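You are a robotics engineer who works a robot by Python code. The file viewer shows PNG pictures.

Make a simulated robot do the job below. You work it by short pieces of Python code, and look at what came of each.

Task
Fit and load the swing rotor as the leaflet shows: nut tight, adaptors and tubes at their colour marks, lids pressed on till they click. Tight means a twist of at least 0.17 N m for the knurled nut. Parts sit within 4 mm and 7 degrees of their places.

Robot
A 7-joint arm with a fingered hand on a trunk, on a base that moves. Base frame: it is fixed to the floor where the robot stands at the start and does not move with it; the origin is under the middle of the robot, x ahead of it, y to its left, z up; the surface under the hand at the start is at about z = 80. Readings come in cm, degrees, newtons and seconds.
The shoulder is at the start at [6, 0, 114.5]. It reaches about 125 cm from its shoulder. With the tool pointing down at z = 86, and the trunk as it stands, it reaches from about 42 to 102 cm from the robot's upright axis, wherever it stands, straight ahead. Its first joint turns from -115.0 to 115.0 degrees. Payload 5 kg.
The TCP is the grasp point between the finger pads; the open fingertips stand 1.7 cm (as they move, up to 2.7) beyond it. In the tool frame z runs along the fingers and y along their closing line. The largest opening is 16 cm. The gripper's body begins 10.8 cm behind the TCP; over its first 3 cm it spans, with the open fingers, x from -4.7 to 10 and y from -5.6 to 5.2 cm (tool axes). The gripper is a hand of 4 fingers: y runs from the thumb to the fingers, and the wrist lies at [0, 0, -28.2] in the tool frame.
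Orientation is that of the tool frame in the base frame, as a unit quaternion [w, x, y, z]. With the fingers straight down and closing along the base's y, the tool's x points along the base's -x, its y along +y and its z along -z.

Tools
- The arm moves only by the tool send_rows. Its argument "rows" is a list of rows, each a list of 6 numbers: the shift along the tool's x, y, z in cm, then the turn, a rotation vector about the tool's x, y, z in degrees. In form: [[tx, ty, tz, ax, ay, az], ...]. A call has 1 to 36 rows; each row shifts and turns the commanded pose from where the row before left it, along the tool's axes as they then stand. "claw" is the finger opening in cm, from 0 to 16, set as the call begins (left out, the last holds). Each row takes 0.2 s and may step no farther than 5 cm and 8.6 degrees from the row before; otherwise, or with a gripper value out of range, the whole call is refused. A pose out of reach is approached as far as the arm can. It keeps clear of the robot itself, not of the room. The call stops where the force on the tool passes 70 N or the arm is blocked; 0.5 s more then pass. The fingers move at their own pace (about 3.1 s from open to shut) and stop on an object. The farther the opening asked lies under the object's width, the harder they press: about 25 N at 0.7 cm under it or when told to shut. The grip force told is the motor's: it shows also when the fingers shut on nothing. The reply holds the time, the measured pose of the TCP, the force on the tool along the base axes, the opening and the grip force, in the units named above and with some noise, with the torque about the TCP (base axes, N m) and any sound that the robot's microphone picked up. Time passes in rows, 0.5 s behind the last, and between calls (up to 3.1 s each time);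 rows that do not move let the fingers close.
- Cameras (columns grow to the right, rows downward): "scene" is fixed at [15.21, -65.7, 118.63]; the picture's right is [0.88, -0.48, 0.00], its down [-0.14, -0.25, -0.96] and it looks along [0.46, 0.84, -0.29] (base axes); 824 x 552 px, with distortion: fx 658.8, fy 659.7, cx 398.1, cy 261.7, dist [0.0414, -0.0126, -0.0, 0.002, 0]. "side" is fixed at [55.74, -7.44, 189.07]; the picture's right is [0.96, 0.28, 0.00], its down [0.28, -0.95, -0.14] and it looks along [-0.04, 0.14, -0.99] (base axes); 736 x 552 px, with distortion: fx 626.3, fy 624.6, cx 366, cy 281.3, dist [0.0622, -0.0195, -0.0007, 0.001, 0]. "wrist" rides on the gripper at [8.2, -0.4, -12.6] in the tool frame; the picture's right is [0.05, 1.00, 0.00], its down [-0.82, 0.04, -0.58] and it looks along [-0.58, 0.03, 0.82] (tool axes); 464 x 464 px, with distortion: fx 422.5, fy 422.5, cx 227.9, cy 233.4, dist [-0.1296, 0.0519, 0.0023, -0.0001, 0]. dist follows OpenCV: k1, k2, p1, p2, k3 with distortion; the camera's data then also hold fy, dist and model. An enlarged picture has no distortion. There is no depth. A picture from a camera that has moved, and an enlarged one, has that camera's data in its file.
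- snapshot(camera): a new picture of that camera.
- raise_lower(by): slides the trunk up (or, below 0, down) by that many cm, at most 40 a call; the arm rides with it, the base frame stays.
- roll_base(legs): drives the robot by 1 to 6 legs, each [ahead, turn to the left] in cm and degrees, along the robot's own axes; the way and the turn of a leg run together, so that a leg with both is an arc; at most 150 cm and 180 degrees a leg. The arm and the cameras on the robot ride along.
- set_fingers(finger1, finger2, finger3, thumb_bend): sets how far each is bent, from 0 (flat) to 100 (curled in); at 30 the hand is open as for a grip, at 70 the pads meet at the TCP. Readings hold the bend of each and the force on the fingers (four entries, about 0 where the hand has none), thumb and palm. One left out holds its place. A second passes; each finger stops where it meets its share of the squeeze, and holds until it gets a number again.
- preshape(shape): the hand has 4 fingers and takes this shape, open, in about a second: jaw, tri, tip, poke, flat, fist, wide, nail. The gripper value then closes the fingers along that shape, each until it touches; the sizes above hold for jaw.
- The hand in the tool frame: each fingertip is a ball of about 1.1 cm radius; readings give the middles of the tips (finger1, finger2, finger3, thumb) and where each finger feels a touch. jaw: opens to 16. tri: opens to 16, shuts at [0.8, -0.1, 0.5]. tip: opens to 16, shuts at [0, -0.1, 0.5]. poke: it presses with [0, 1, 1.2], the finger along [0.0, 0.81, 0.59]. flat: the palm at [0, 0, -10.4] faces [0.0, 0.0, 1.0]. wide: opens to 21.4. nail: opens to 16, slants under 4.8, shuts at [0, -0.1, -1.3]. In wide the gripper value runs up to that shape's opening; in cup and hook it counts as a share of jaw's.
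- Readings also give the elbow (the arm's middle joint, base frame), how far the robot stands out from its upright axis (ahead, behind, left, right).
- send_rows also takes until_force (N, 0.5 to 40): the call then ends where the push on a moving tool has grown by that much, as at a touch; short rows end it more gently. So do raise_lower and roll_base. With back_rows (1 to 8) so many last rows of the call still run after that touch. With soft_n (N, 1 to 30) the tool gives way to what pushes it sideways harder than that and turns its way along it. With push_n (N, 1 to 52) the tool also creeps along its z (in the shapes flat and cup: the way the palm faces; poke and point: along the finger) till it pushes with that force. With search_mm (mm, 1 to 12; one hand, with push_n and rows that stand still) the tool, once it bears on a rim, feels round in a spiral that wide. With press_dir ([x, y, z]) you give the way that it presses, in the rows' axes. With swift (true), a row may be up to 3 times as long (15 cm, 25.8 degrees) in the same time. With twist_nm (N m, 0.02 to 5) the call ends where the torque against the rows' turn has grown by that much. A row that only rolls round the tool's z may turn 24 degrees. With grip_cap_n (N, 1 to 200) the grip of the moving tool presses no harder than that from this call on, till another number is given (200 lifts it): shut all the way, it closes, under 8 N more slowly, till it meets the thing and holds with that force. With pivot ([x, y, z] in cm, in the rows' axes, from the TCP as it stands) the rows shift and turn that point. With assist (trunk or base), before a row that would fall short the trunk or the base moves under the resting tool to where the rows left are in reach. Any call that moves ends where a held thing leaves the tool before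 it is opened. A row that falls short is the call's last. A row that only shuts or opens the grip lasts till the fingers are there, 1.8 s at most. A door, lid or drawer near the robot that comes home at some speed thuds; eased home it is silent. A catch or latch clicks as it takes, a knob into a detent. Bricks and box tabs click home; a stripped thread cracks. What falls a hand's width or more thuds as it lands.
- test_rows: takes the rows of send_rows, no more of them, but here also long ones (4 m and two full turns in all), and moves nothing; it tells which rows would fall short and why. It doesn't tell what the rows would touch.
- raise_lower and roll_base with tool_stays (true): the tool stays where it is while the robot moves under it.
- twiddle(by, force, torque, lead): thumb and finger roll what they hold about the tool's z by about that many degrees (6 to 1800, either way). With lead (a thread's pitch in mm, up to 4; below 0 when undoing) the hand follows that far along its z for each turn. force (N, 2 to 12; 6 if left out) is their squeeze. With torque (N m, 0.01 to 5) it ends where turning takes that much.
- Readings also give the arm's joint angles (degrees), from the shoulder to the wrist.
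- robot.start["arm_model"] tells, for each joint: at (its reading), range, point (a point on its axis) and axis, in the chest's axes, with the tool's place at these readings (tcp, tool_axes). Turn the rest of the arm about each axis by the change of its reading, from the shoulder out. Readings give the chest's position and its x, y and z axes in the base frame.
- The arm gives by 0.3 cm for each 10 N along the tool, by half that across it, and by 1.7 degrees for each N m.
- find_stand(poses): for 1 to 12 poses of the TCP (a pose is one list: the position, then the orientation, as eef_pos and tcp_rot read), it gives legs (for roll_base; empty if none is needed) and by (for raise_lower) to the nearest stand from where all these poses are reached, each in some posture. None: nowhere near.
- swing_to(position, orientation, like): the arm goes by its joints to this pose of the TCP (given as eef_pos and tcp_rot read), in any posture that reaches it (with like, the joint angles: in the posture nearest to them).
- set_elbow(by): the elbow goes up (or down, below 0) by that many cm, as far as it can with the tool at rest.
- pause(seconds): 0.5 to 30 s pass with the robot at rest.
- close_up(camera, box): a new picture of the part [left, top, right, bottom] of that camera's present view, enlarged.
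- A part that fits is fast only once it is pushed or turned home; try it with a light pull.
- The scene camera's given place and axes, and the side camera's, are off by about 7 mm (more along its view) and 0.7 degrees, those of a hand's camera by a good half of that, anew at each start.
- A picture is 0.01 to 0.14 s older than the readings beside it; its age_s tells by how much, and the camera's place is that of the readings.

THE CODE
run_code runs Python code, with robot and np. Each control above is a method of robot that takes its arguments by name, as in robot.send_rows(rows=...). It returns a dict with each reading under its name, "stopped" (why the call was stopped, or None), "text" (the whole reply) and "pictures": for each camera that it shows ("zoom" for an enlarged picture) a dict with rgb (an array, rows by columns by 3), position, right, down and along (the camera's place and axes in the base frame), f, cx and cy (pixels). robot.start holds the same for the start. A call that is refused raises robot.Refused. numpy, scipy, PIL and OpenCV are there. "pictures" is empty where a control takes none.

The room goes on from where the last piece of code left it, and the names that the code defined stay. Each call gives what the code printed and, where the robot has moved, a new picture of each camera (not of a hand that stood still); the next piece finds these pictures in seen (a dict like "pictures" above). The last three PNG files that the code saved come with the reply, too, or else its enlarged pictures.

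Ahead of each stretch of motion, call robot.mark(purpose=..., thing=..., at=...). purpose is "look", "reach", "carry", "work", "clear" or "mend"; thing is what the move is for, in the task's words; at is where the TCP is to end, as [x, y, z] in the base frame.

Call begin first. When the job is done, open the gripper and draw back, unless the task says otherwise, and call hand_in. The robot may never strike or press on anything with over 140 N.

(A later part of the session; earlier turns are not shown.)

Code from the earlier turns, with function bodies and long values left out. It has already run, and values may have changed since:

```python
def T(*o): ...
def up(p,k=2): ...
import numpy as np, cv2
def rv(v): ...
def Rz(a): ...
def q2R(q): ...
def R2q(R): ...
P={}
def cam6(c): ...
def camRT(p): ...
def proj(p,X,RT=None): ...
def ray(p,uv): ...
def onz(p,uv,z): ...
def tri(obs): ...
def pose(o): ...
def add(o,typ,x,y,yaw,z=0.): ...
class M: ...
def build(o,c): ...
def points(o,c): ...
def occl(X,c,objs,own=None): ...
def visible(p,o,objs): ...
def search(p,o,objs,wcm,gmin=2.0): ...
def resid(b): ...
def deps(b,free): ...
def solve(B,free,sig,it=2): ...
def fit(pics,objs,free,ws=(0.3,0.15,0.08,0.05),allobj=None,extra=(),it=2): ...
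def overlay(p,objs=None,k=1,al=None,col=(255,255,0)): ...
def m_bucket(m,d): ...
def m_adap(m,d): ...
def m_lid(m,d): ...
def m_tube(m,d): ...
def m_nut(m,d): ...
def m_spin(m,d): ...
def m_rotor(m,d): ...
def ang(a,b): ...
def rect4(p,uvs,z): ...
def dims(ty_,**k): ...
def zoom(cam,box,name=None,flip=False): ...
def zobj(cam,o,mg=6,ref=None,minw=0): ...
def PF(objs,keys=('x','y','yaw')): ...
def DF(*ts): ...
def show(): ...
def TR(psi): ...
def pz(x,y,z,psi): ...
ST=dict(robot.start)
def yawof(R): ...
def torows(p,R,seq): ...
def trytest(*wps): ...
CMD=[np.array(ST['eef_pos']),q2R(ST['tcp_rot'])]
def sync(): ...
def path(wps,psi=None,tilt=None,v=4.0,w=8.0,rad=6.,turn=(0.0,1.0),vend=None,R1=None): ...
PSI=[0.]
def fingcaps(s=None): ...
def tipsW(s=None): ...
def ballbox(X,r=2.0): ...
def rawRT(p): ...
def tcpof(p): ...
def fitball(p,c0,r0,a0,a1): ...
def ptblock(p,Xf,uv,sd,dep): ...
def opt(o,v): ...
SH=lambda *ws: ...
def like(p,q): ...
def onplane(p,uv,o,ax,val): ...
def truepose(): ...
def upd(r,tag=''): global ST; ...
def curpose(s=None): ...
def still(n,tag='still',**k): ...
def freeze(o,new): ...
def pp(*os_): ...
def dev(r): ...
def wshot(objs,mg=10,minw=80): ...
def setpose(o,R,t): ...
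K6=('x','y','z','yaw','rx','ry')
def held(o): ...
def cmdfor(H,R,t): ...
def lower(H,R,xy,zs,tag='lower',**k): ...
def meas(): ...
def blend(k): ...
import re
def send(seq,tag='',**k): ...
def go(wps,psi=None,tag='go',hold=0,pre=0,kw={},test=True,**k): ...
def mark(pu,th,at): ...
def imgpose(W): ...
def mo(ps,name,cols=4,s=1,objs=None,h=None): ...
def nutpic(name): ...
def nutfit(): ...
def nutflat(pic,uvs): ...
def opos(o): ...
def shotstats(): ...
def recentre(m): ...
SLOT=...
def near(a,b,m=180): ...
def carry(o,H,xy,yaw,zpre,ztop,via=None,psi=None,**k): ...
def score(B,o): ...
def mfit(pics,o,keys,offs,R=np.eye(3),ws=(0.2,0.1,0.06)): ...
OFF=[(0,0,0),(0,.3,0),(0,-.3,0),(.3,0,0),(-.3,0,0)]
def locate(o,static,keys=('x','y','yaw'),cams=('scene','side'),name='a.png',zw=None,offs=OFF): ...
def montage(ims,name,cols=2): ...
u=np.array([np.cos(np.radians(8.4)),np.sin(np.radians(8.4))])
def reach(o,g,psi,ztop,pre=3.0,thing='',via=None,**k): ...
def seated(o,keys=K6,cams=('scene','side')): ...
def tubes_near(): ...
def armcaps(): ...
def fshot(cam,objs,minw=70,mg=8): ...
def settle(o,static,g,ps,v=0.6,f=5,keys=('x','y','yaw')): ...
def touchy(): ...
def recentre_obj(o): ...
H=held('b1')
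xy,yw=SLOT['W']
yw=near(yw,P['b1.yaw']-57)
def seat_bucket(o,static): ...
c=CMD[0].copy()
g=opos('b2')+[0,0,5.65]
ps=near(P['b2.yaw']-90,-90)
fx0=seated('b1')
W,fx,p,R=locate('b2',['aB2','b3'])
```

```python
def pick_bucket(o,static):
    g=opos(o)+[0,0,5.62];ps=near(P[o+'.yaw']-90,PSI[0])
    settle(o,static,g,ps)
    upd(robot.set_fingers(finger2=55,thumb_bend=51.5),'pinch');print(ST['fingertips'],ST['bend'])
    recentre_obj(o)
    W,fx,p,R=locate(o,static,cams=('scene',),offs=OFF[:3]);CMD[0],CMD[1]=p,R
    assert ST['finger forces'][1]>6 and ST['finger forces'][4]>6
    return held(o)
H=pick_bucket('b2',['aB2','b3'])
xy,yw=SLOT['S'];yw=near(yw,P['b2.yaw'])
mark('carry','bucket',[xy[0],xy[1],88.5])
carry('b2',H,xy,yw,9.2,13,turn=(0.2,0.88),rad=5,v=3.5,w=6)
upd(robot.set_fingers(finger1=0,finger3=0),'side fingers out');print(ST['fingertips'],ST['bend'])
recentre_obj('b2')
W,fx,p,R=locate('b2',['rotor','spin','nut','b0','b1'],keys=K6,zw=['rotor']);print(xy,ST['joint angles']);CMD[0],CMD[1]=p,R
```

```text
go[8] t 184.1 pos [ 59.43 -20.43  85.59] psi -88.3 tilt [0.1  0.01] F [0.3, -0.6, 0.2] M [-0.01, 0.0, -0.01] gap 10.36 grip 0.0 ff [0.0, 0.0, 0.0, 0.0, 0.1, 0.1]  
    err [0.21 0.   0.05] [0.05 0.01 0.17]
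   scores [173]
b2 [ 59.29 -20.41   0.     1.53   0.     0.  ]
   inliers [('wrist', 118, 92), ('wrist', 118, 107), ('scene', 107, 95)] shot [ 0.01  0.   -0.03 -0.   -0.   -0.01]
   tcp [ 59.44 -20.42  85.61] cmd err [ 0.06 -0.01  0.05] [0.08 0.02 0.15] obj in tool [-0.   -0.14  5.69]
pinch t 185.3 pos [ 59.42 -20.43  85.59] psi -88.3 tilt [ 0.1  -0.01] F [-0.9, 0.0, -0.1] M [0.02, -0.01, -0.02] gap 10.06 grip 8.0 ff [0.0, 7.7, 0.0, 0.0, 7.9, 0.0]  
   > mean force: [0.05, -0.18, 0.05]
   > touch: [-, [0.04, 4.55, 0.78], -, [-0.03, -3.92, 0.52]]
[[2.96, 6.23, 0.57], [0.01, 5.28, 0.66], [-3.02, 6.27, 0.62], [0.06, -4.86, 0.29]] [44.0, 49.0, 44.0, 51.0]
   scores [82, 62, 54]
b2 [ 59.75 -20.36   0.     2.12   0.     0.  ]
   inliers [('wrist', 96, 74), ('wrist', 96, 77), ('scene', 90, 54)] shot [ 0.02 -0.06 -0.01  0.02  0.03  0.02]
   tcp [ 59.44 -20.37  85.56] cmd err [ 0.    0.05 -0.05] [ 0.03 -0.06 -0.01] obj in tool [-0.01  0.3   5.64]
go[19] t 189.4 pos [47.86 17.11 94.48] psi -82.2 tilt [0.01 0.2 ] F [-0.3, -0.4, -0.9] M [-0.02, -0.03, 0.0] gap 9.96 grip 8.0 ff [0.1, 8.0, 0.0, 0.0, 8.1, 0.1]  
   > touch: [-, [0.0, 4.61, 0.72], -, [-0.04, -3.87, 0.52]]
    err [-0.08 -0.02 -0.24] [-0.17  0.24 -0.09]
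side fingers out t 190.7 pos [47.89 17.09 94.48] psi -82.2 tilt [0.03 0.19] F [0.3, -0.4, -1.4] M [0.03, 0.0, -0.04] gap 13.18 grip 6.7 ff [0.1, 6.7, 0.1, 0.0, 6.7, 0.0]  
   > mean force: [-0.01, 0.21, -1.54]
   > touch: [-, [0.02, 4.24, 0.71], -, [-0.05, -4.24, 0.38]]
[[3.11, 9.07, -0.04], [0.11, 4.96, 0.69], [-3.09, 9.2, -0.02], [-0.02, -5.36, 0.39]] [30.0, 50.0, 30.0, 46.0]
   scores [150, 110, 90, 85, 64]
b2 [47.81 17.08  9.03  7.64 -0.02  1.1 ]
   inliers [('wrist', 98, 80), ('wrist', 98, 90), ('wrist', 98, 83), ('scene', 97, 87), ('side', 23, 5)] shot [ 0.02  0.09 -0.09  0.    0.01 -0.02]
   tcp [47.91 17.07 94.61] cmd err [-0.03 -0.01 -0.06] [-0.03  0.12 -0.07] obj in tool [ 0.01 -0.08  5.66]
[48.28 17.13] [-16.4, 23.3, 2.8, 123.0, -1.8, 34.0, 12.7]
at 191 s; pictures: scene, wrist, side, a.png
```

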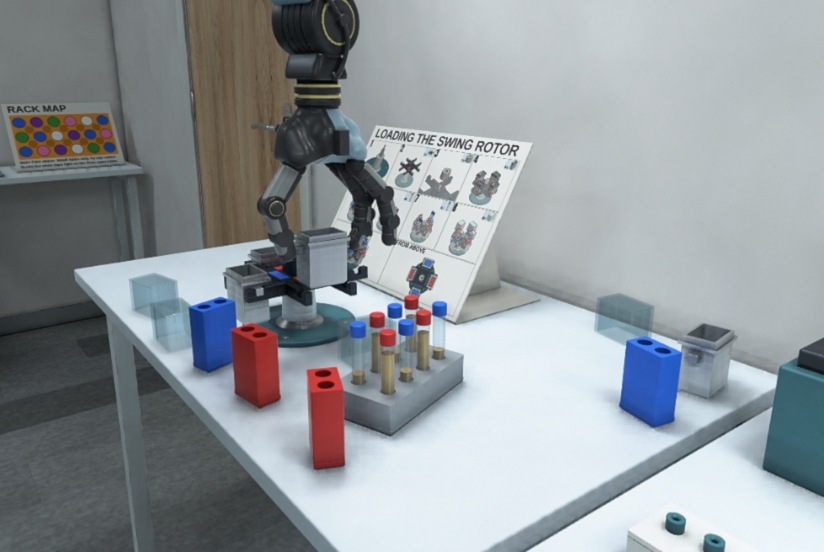

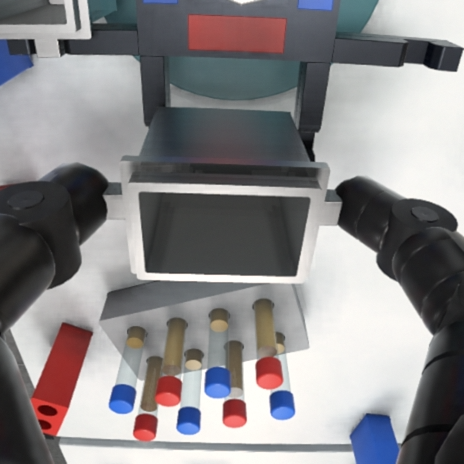

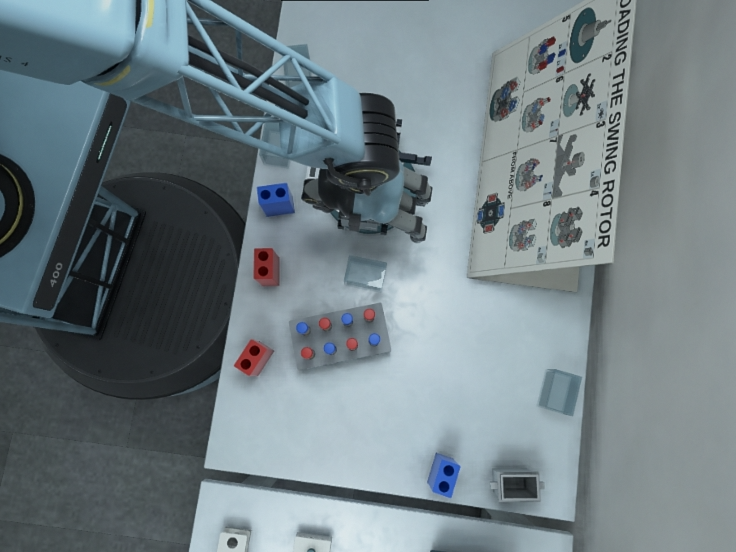

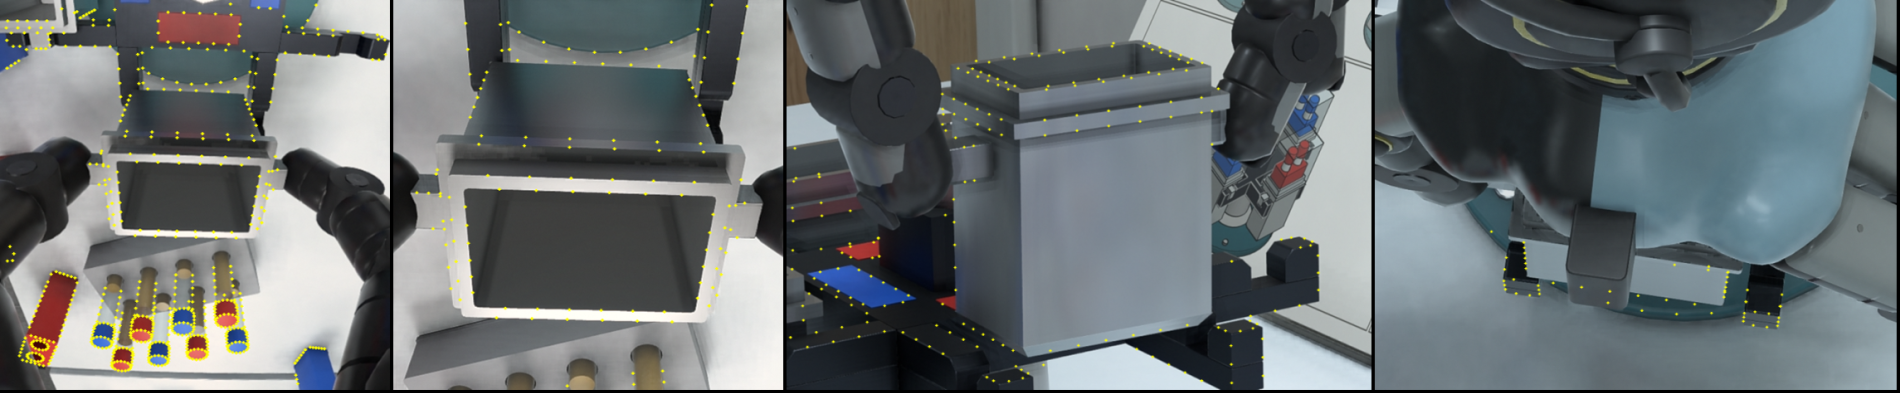

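```python
upd(robot.pause(seconds=1.0),'wait');print(ST['fingertips'],ST['bend'])
recentre_obj('b2')
W,fx,p,R=locate('b2',['rotor','spin','nut','b0','b1'],keys=K6,zw=['rotor'],offs=OFF[:3]);print(xy);CMD[0],CMD[1]=p,R
```

```text
wait t 191.7 pos [47.89 17.09 94.48] psi -82.2 tilt [0.03 0.2 ] F [1.1, -0.4, -1.7] M [0.05, 0.01, 0.02] gap 13.25 grip 6.6 ff [0.0, 6.6, 0.1, 0.0, 6.6, 0.0]  
   > mean force: [0.07, 0.1, -1.3]
   > touch: [-, [-0.02, 4.28, 0.68], -, [0.06, -4.2, 0.52]]
[[3.11, 9.07, -0.04], [0.11, 4.96, 0.69], [-3.09, 9.2, -0.02], [-0.02, -5.36, 0.39]] [30.0, 50.0, 30.0, 45.0]
   scores [154, 107, 101]
b2 [47.78 17.07  9.04  7.66 -0.08  1.3 ]
   inliers [('wrist', 98, 82), ('wrist', 98, 90), ('wrist', 98, 82), ('scene', 96, 84), ('side', 23, 5)] shot [ 0.02  0.09 -0.09  0.01  0.01 -0.02]
   tcp [47.91 17.07 94.6 ] cmd err [-0.  0. -0.] [-0.    0.01  0.  ] obj in tool [ 0.01 -0.11  5.65]
[48.28 17.13]
at 192 s; pictures: scene, wrist, side, a.png
```

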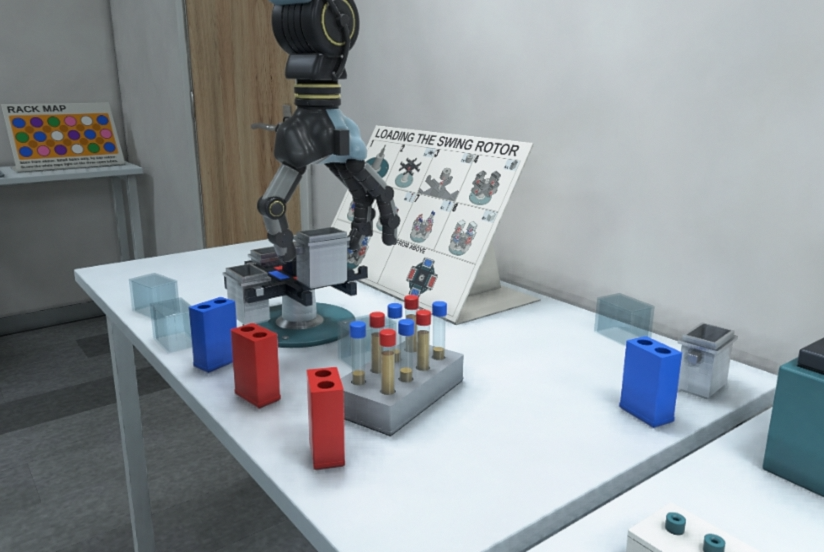

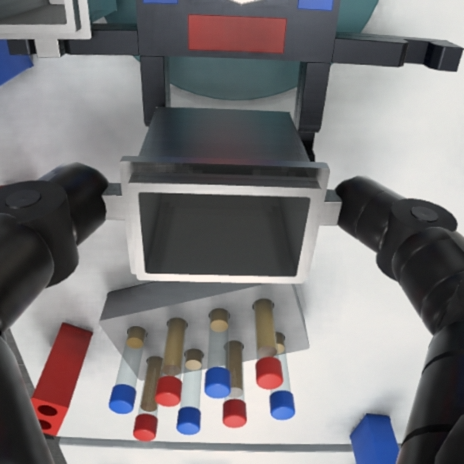

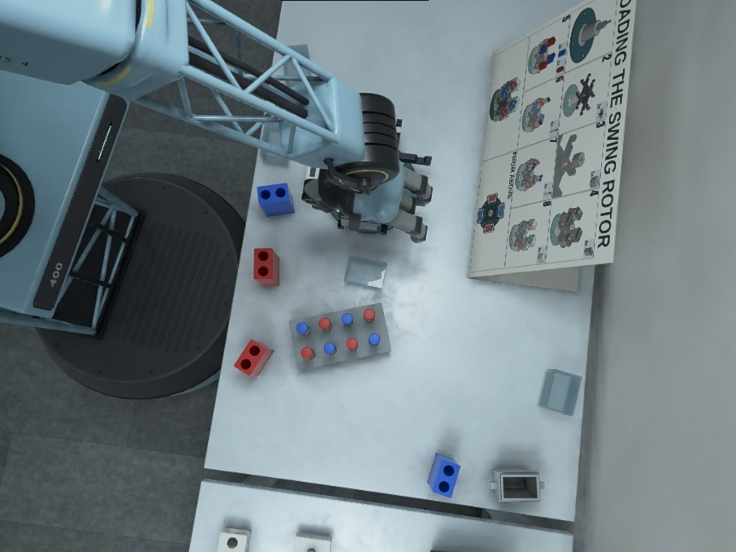

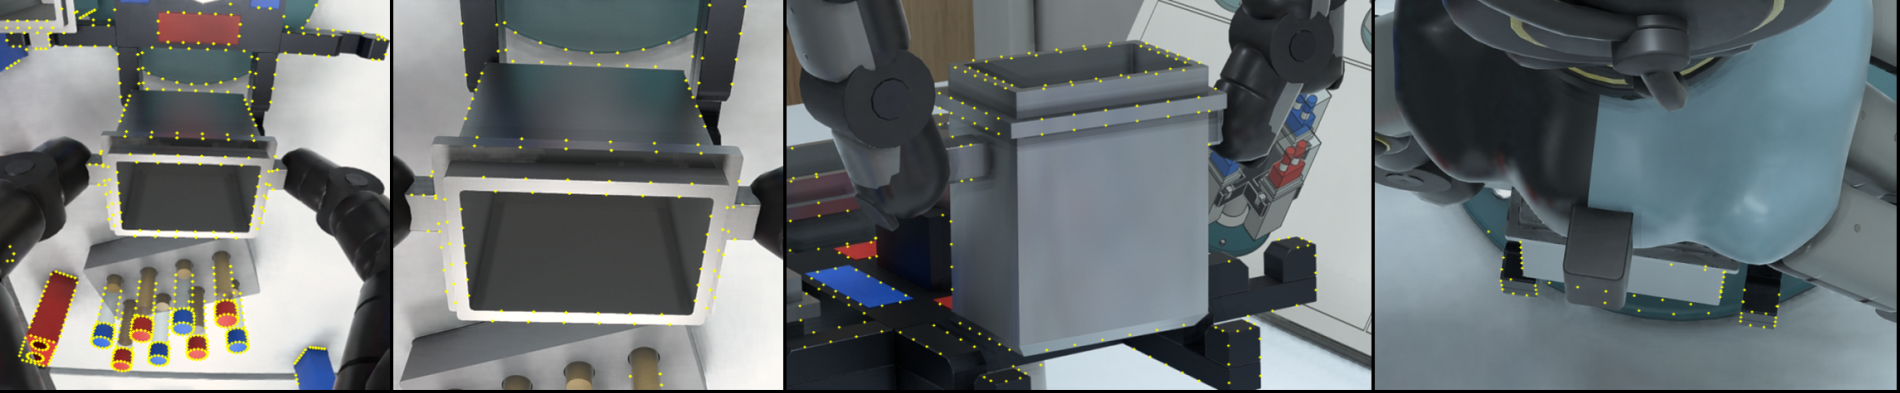

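```python
H=held('b2')
r=lower(H,Rz(yw),xy,[9.05,9.0,8.8]+list(np.arange(8.4,4.2,-0.5))+[4.05,3.85],until_force=4)
setpose('b2',CMD[1]@H[0],CMD[0]+CMD[1]@H[1])
upd(robot.set_fingers(finger1=2),'finger1 out');print(ST['fingertips'],ST['bend'])
recentre_obj('b2')
W,fx,p,R=locate('b2',['rotor','spin','nut','b0','b1'],keys=K6,zw=['rotor'],offs=OFF[:3]);print(xy);CMD[0],CMD[1]=p,R
```

```text
lower t 194.8 pos [48.17 17.2  89.58] psi -81.3 tilt [ 0.07 -1.25] F [0.7, 0.2, -1.5] M [0.02, -0.01, 0.0] gap 13.25 grip 6.4 ff [0.0, 6.6, 0.0, 0.1, 6.7, 0.0]  
   > touch: [-, [0.07, 4.21, 0.69], -, [-0.06, -4.23, 0.37]]
    err [-0.01  0.02  0.14] [-0.06 -0.1   0.22]
finger1 out t 195.9 pos [48.17 17.21 89.57] psi -81.3 tilt [ 0.07 -1.26] F [-0.4, -0.6, -0.2] M [0.01, -0.03, -0.01] gap 14.23 grip 7.1 ff [0.0, 6.6, 0.0, 0.1, 6.6, 0.0]  
   > mean force: [0.19, -0.33, -1.15]
   > touch: [-, [-0.08, 4.1, 0.74], -, [-0.01, -4.25, 0.37]]
[[3.04, 10.09, -0.16], [0.03, 4.87, 0.65], [-3.07, 10.13, -0.22], [-0.02, -5.36, 0.39]] [23.0, 51.0, 22.0, 49.0]
   scores [87, 81, 72]
b2 [48.36 17.16  3.85  8.4   0.04 -1.38]
   inliers [('wrist', 96, 81), ('wrist', 96, 84), ('wrist', 96, 81), ('scene', 90, 76), ('side', 17, 3)] shot [0.11 0.03 0.05 0.01 0.02 0.02]
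   tcp [48.3  17.18 89.54] cmd err [0.03 0.05 0.07] [-0.02 -0.15  0.08] obj in tool [-0.02 -0.07  5.78]
[48.28 17.13]
at 196 s; pictures: scene, wrist, side, a.png
```

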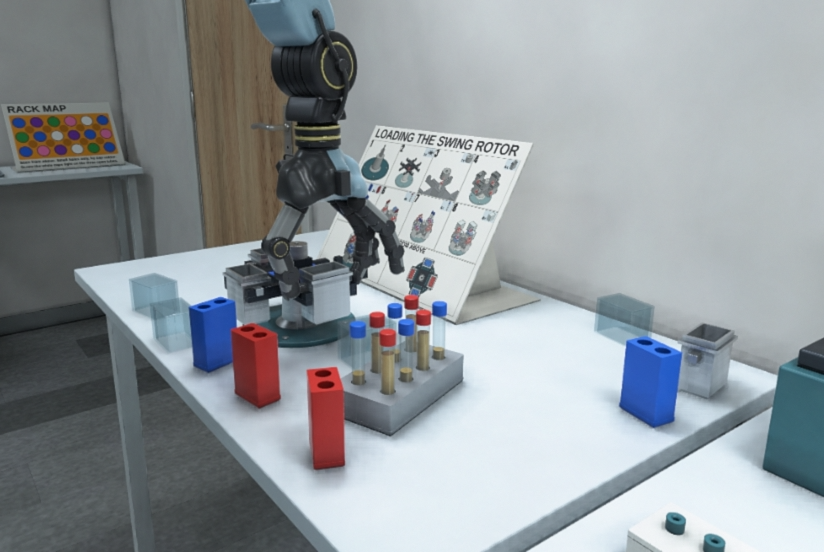

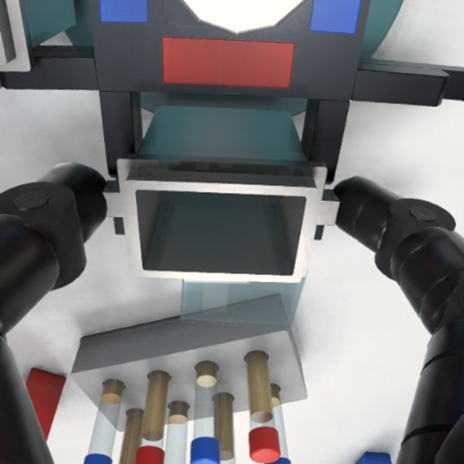

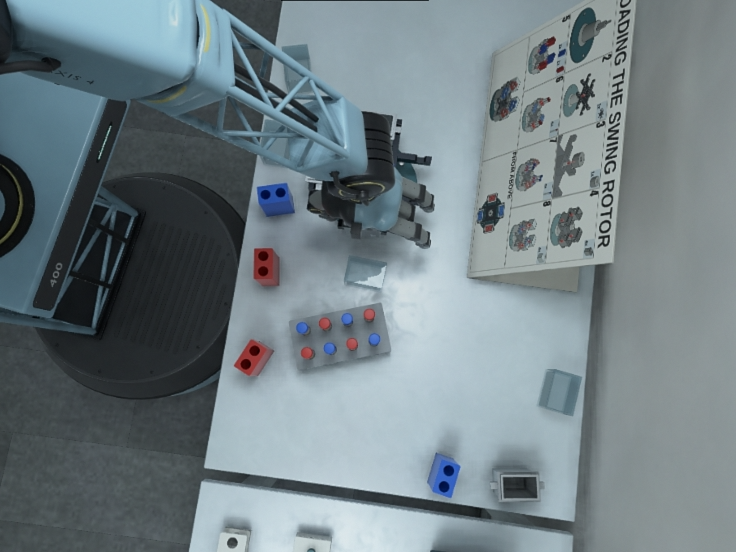

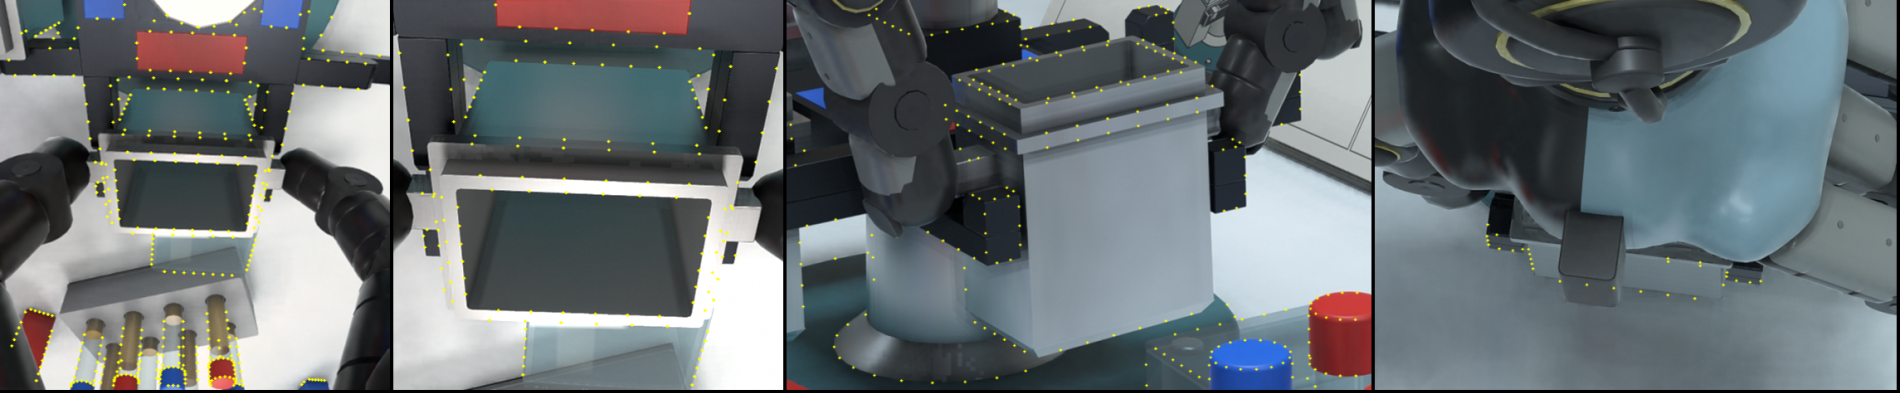

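```python
H=held('b2')
r=lower(H,Rz(yw),xy,[3.7,3.45,3.2,3.0,2.85],until_force=4)
setpose('b2',CMD[1]@H[0],CMD[0]+CMD[1]@H[1])
W,fx,p,R=locate('b2',['rotor','spin','nut','b0','b1'],keys=K6,zw=['rotor'],offs=OFF[:1]);print(xy);CMD[0],CMD[1]=p,R
```

```text
lower t 197.8 pos [48.36 17.14 88.56] psi -81.5 tilt [0.   0.15] F [-0.4, -1.1, 0.7] M [0.03, -0.02, -0.03] gap 14.3 grip 7.5 ff [0.6, 7.1, 0.0, 0.0, 7.4, 0.0] STOP: stopped in row 5: the force on the tool changed by as much as was asked; the commanded pose now lies on the row's line, as far along as the tool got
   > touch: [[3.87, 9.71, 0.04], [-0.03, 4.04, 0.68], -, [0.03, -4.33, 0.4]]
   > stopped in row 5: the force on the tool changed by as much as was asked; the commanded pose now lies on the row's line, as far along as the tool got
   scores [138]
b2 [48.3  17.12  3.01  8.39 -0.15 -0.05]
   inliers [('wrist', 94, 77), ('wrist', 94, 79), ('wrist', 94, 79), ('scene', 86, 73), ('side', 14, 3)] shot [-0.01  0.05 -0.07  0.01 -0.04  0.06]
   tcp [48.34 17.14 88.64] cmd err [-0.02 -0.01  0.01] [-0.04  0.05 -0.12] obj in tool [-0.01 -0.03  5.72]
[48.28 17.13]
at 198 s; pictures: scene, wrist, side, a.png
```

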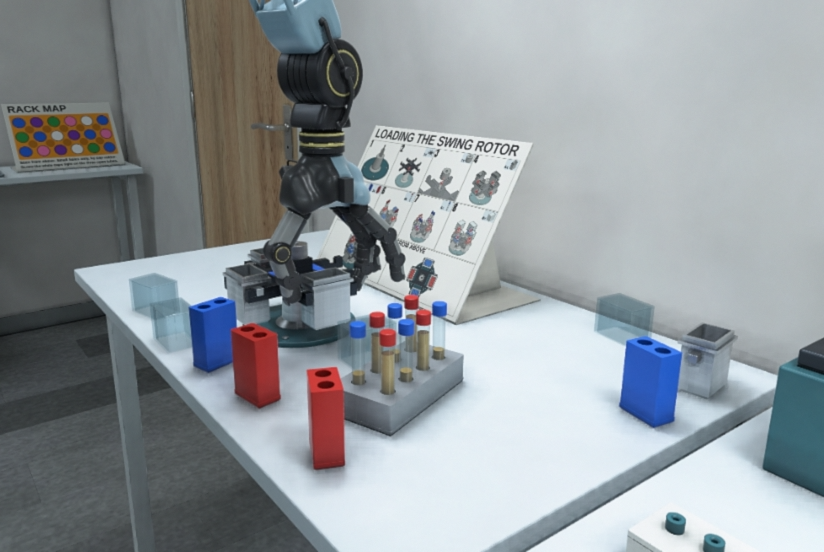

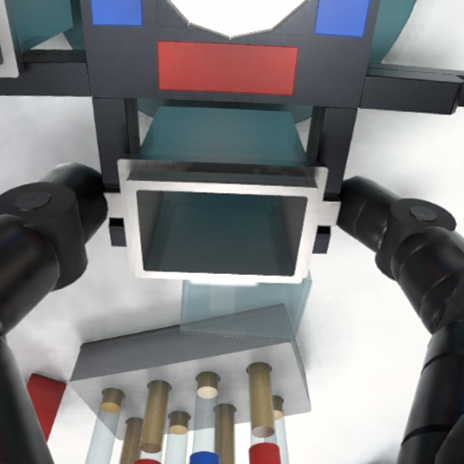

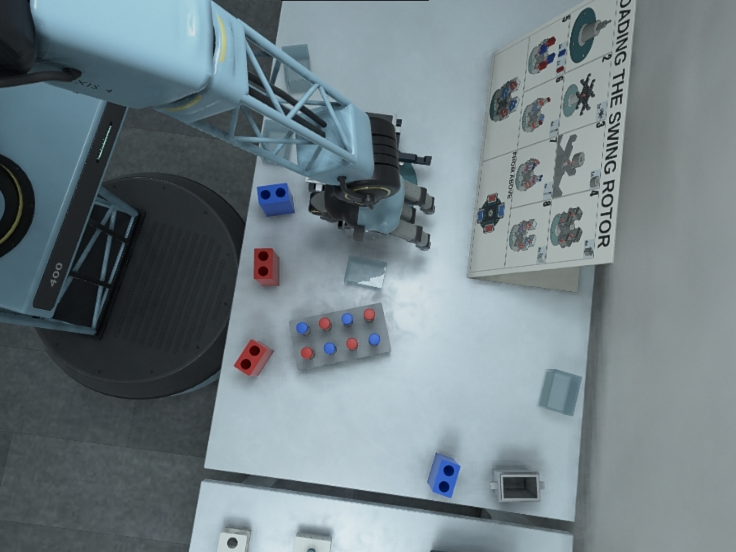

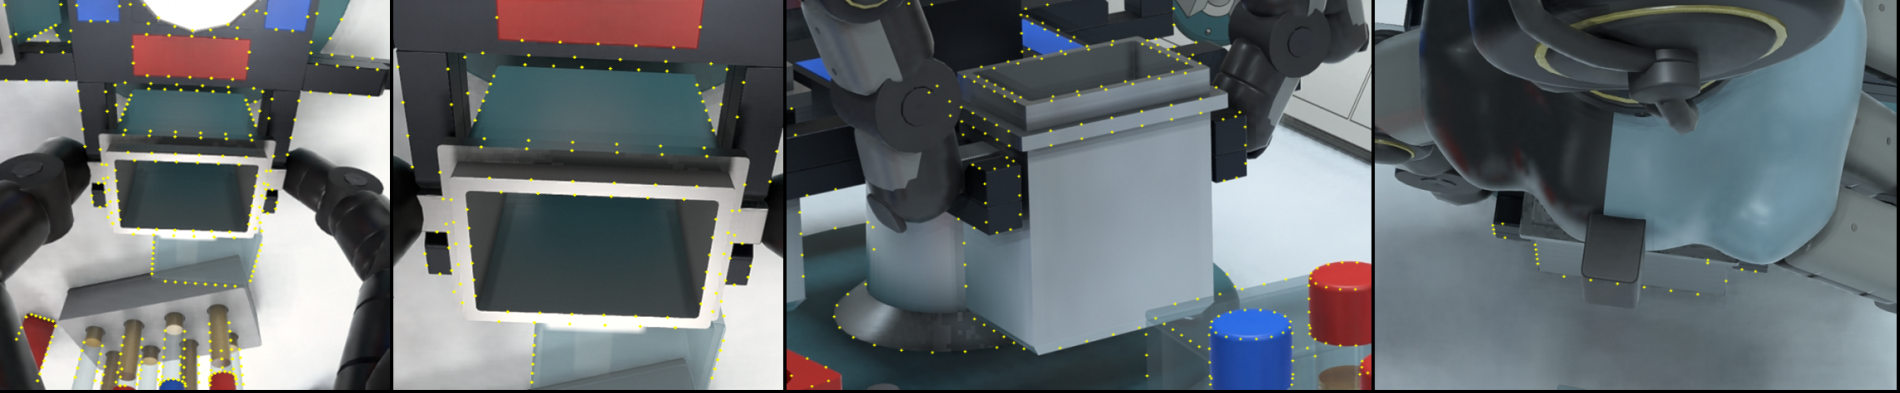

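```python
c=CMD[0].copy();mark('clear','bucket',c+[0,0,8])
upd(robot.set_fingers(finger1=16,finger2=43,finger3=42,thumb_bend=44),'release');print(ST['fingertips'],ST['bend'])
assert ST['finger forces'][1]<0.5 and ST['finger forces'][4]<0.5
g=opos('b3')+[0,0,5.62];ps=near(P['b3.yaw']-90,-80)
c=CMD[0].copy();mark('reach','bucket',g)
go([(c[0],c[1],97),(g[0]-1.2,g[1],97),g+[-0.6,0,3.5]],ps,hold=1,v=4.2,rad=5,turn=(0.15,0.85));print(ST['fingertips'],ST['bend'])
print('u of tips',tipsW()[:,:2]@u)
fx0=seated('b2')
W,fx,p,R=locate('b3',['aB2','l3']);CMD[0],CMD[1]=p,R
z=zoom('side',[470,430,640,552]);z2=zoom('scene',[650,270,800,400])
montage([overlay(fx0[0]),z['rgb'],z2['rgb']],'b.png',3)
```

```text
release t 199.1 pos [48.36 17.16 88.52] psi -81.4 tilt [-0.03  0.24] F [0.3, -0.2, 0.1] M [0.0, 0.0, -0.02] gap 15.53 grip 0.1 ff [0.1, 0.0, 0.1, 0.0, 0.1, 0.1]  
   > mean force: [0.21, 0.06, 0.27]
[[2.98, 10.41, -0.1], [-0.03, 6.39, 0.6], [-2.98, 7.27, 0.68], [0.0, -6.34, 0.32]] [20.0, 43.0, 39.0, 40.0]
go[18] t 203.2 pos [ 82.86 -16.95  89.08] psi -73.2 tilt [-0.21 -0.02] F [0.1, 0.0, 0.3] M [0.01, 0.04, 0.01] gap 15.74 grip 0.1 ff [0.0, 0.1, 0.0, 0.0, 0.0, 0.0]  
    err [0.06 0.08 0.04] [-0.2   0.06 -0.04]
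[[2.97, 10.75, -0.19], [-0.03, 6.39, 0.6], [-2.96, 6.73, 0.58], [-0.02, -6.13, 0.4]] [16.0, 43.0, 42.0, 42.0]
u of tips [89.7  85.82 86.59 73.44]
b2 [48.31 17.17  3.    8.52  0.23 -0.02]
   inliers [('scene', 95, 83), ('side', 126, 103)]
   scores [135, 84, 83, 77, 76]
b3 [ 83.44 -17.03   0.    16.79   0.     0.  ]
   inliers [('wrist', 112, 96), ('wrist', 112, 97), ('scene', 89, 82)] shot [-0.01  0.03  0.09 -0.   -0.   -0.  ]
   tcp [ 82.88 -17.03  89.02] cmd err [ 0.02 -0.03 -0.03] [-0.14 -0.04 -0.05] obj in tool [-0.12  0.55  9.11]
at 203 s; pictures: scene, wrist, side, a.png, b.png
```

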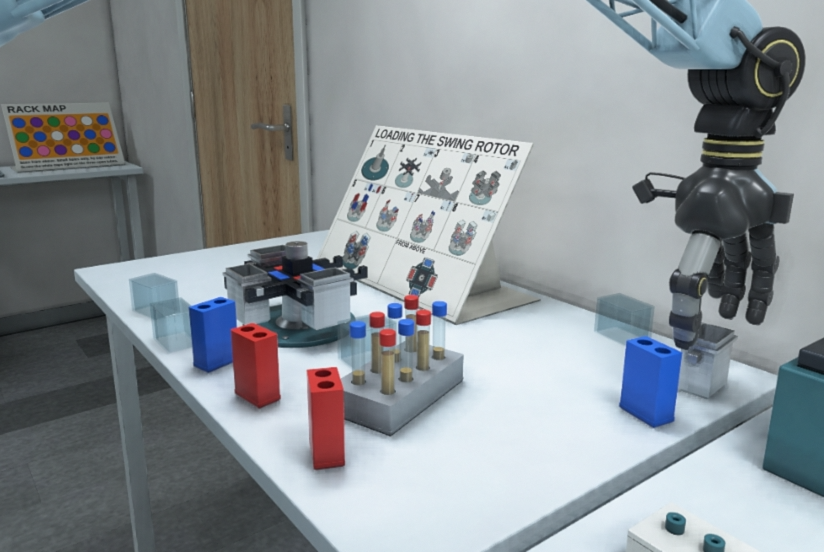

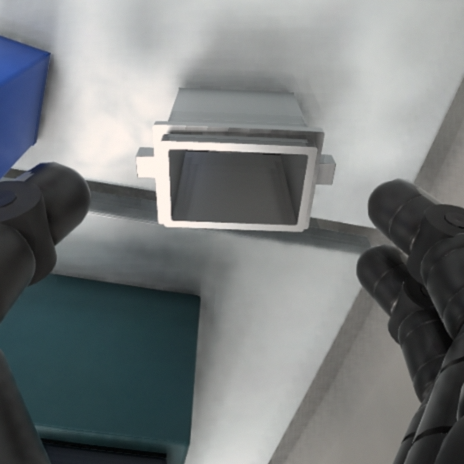

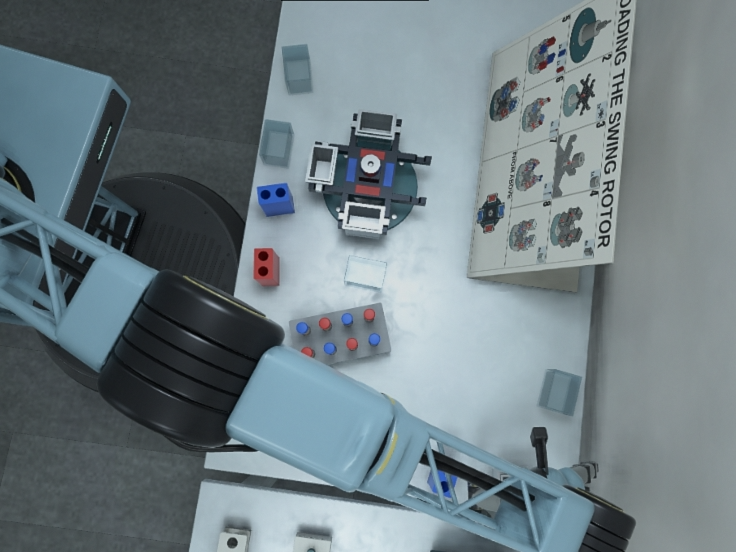

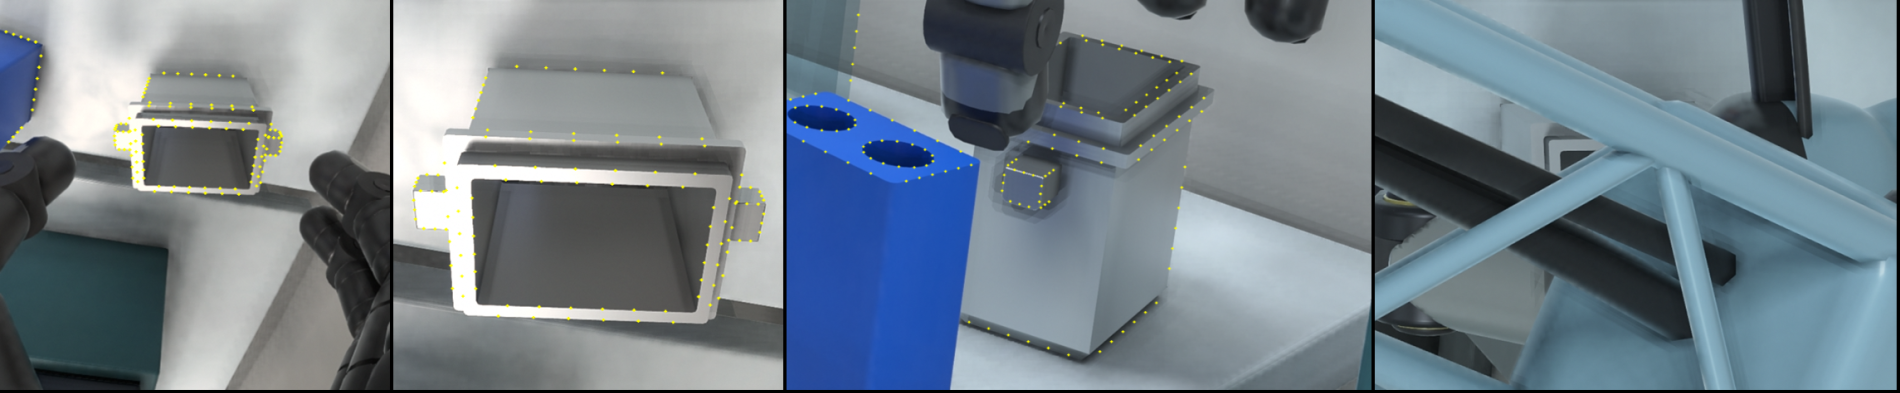

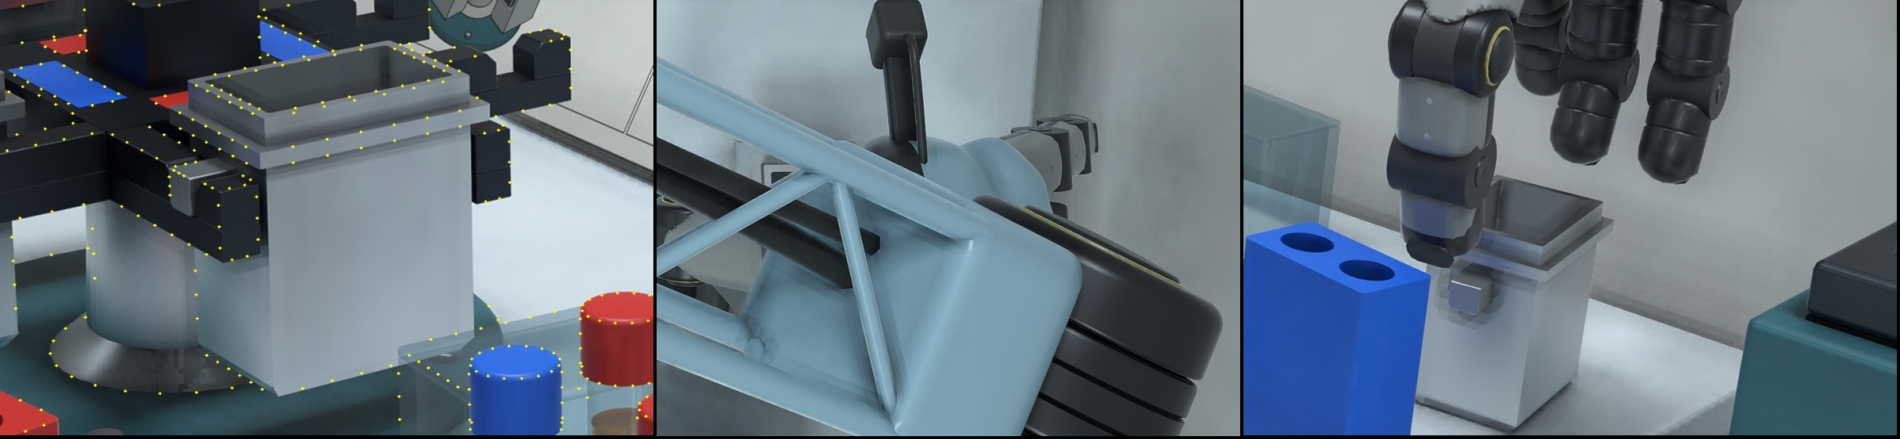

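```python
def pick_bucket(o,static,f2=57,th=50.5):
    g=opos(o)+[0,0,5.62];ps=near(P[o+'.yaw']-90,PSI[0])
    settle(o,static,g,ps)
    upd(robot.set_fingers(finger2=f2,thumb_bend=th),'pinch');print(ST['fingertips'],ST['bend'])
    recentre_obj(o)
    W,fx,p,R=locate(o,static,cams=('scene',),offs=OFF[:3]);CMD[0],CMD[1]=p,R
    assert ST['finger forces'][1]>6 and ST['finger forces'][4]>6
    return held(o)
H=pick_bucket('b3',['aB2','l3'])
xy,yw=SLOT['E'];yw=near(yw,P['b3.yaw']+81)
mark('carry','bucket',[xy[0],xy[1],88.5])
carry('b3',H,xy,yw,9.2,13,via=[(63,2)],turn=(0.25,0.9),rad=6,v=3.8,w=6)
recentre_obj('b3');print(ST['fingertips'])
W,fx,p,R=locate('b3',['rotor','spin','nut','b0','b2'],keys=K6,zw=['rotor']);print(xy,ST['joint angles']);CMD[0],CMD[1]=p,R
```

```text
go[9] t 205.4 pos [ 83.42 -16.99  85.52] psi -73.2 tilt [ 0.29 -0.02] F [-0.1, 0.2, 0.1] M [0.0, 0.01, -0.01] gap 15.74 grip 0.0 ff [0.1, 0.0, 0.0, 0.1, 0.0, 0.0]  
    err [ 0.    0.01 -0.03] [ 0.27 -0.03  0.05]
   scores [134]
b3 [ 83.43 -17.03   0.    16.95   0.     0.  ]
   inliers [('wrist', 118, 102), ('wrist', 118, 107), ('scene', 68, 60)] shot [ 0.01  0.02  0.04 -0.01 -0.   -0.  ]
   tcp [ 83.44 -17.02  85.5 ] cmd err [ 0.   -0.   -0.02] [ 0.17 -0.01  0.03] obj in tool [-0.03 -0.03  5.59]
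pinch t 206.7 pos [ 83.44 -17.    85.57] psi -73.2 tilt [ 0.3  -0.05] F [0.2, -0.2, 0.0] M [0.01, -0.02, -0.01] gap 14.7 grip 7.0 ff [0.1, 6.3, 0.0, 0.0, 6.6, 0.1]  
   > mean force: [-0.06, 0.14, 0.0]
   > touch: [-, [0.04, 4.39, 0.75], -, [-0.02, -3.99, 0.29]]
[[2.97, 10.75, -0.19], [0.03, 5.21, 0.66], [-2.96, 6.73, 0.58], [-0.04, -5.15, 0.33]] [16.0, 49.0, 42.0, 47.0]
   scores [114, 79, 75]
b3 [ 83.65 -16.96   0.    17.02   0.     0.  ]
   inliers [('wrist', 98, 81), ('wrist', 98, 86), ('scene', 64, 57)] shot [ 0.01  0.01  0.05 -0.01  0.01  0.01]
   tcp [ 83.46 -17.03  85.54] cmd err [ 0.02 -0.01  0.04] [ 0.02 -0.04 -0.  ] obj in tool [-0.02  0.19  5.62]
go[24] t 211.8 pos [54.94 25.92 94.62] psi 8.1 tilt [0.01 0.13] F [-0.1, 0.2, -0.1] M [0.01, 0.03, -0.02] gap 14.56 grip 6.9 ff [0.0, 7.0, 0.1, 0.0, 7.0, 0.0]  
   > touch: [-, [0.04, 4.48, 0.64], -, [-0.02, -3.95, 0.31]]
    err [-0.06 -0.04 -0.07] [-0.11 -0.05 -0.04]
[[2.97, 10.75, -0.19], [-0.05, 5.3, 0.68], [-2.96, 6.73, 0.58], [0.05, -4.88, 0.38]]
   scores [129, 93, 75, 69, 63]
b3 [55.07 26.21  9.08 98.06 -0.5  -0.15]
   inliers [('wrist', 90, 80), ('wrist', 90, 84), ('wrist', 90, 79), ('scene', 77, 65)] shot [-0.01  0.12  0.07 -0.03 -0.03  0.05]
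   tcp [55.09 25.93 94.64] cmd err [ 0.04 -0.06 -0.07] [-0.04 -0.16 -0.13] obj in tool [-0.02  0.28  5.65]
[55.03 26.2 ] [-5.9, 33.2, 23.8, 108.3, -19.0, 42.5, -57.7]
at 212 s; pictures: scene, wrist, side, a.png
```

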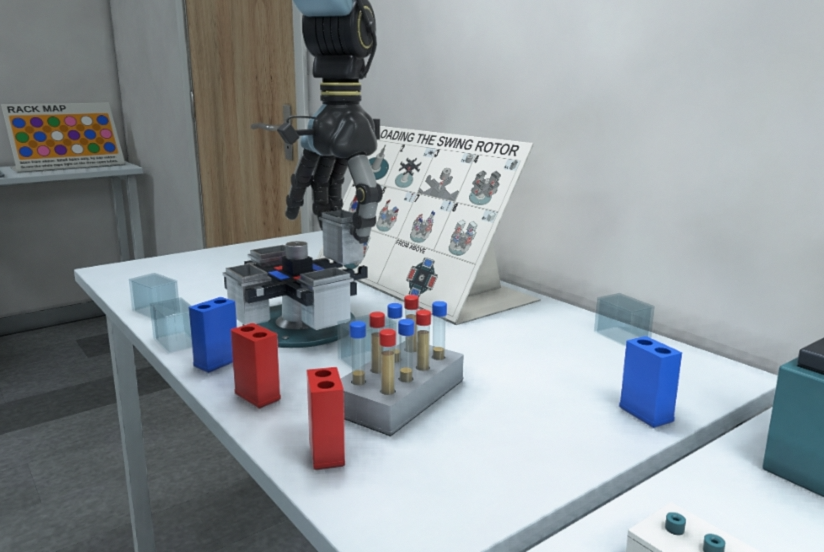

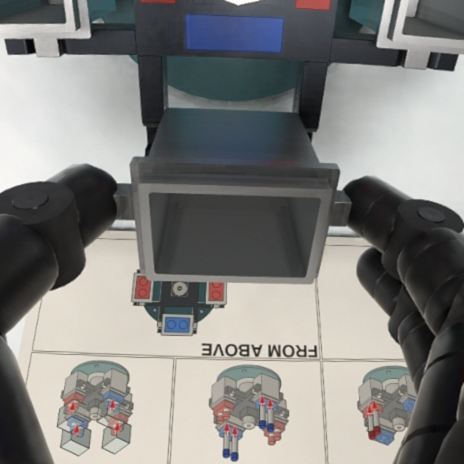

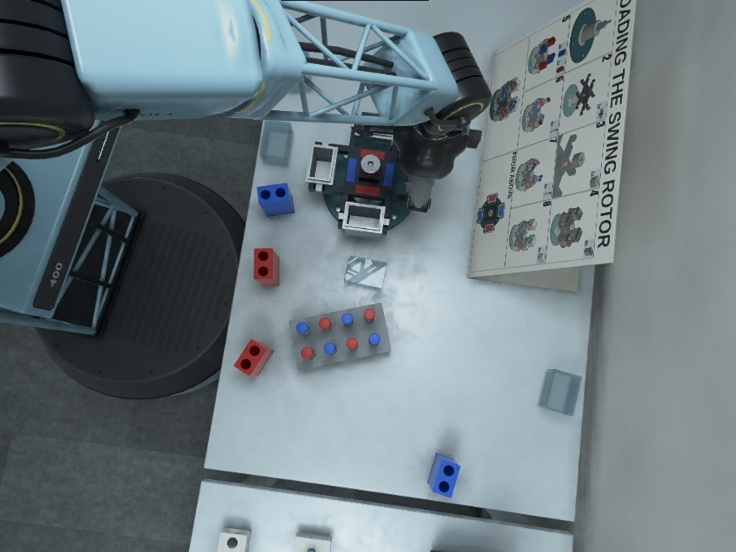

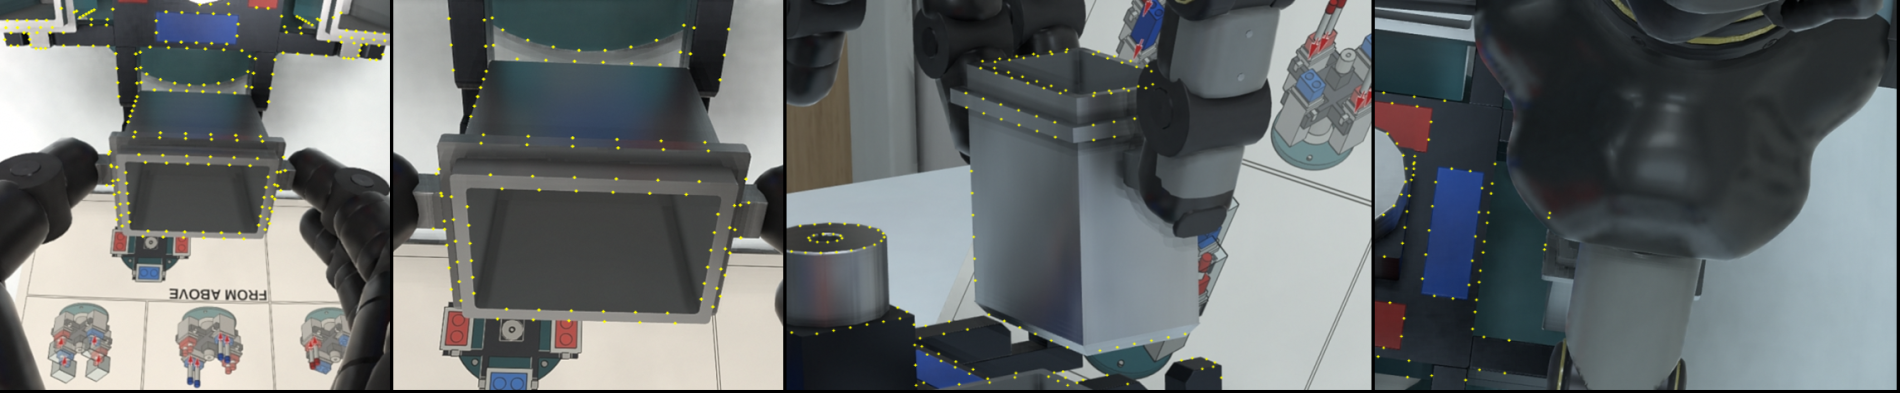

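```python
W,fx=seat_bucket('b3',['rotor','spin','nut','b0','b2'])
```

```text
lower t 216.0 pos [54.88 26.09 88.55] psi 8.6 tilt [0.6  0.47] F [0.4, -0.8, 0.0] M [-0.03, 0.01, 0.03] gap 14.55 grip 6.9 ff [0.1, 6.9, 0.0, 0.0, 7.5, 0.0] STOP: stopped in row 17: the force on the tool changed by as much as was asked; the commanded pose now lies on the row's line, as far along as the tool got
   > touch: [-, [-0.04, 4.58, 0.77], -, [-0.02, -3.89, 0.27]]
   > stopped in row 17: the force on the tool changed by as much as was asked; the commanded pose now lies on the row's line, as far along as the tool got
   scores [70]
b3 [55.04 26.29  3.02 99.12  0.92 -0.45]
   inliers [('wrist', 94, 57), ('wrist', 94, 54), ('wrist', 94, 57), ('scene', 64, 44)] shot [-0.06  0.09  0.06 -0.02 -0.07  0.09]
   tcp [55.01 26.04 88.55] cmd err [-0.06  0.16  0.01] [0.08 0.19 0.23] obj in tool [-0.1   0.18  5.62]
[55.03 26.2 ]
at 216 s; pictures: scene, wrist, side, a.png
```

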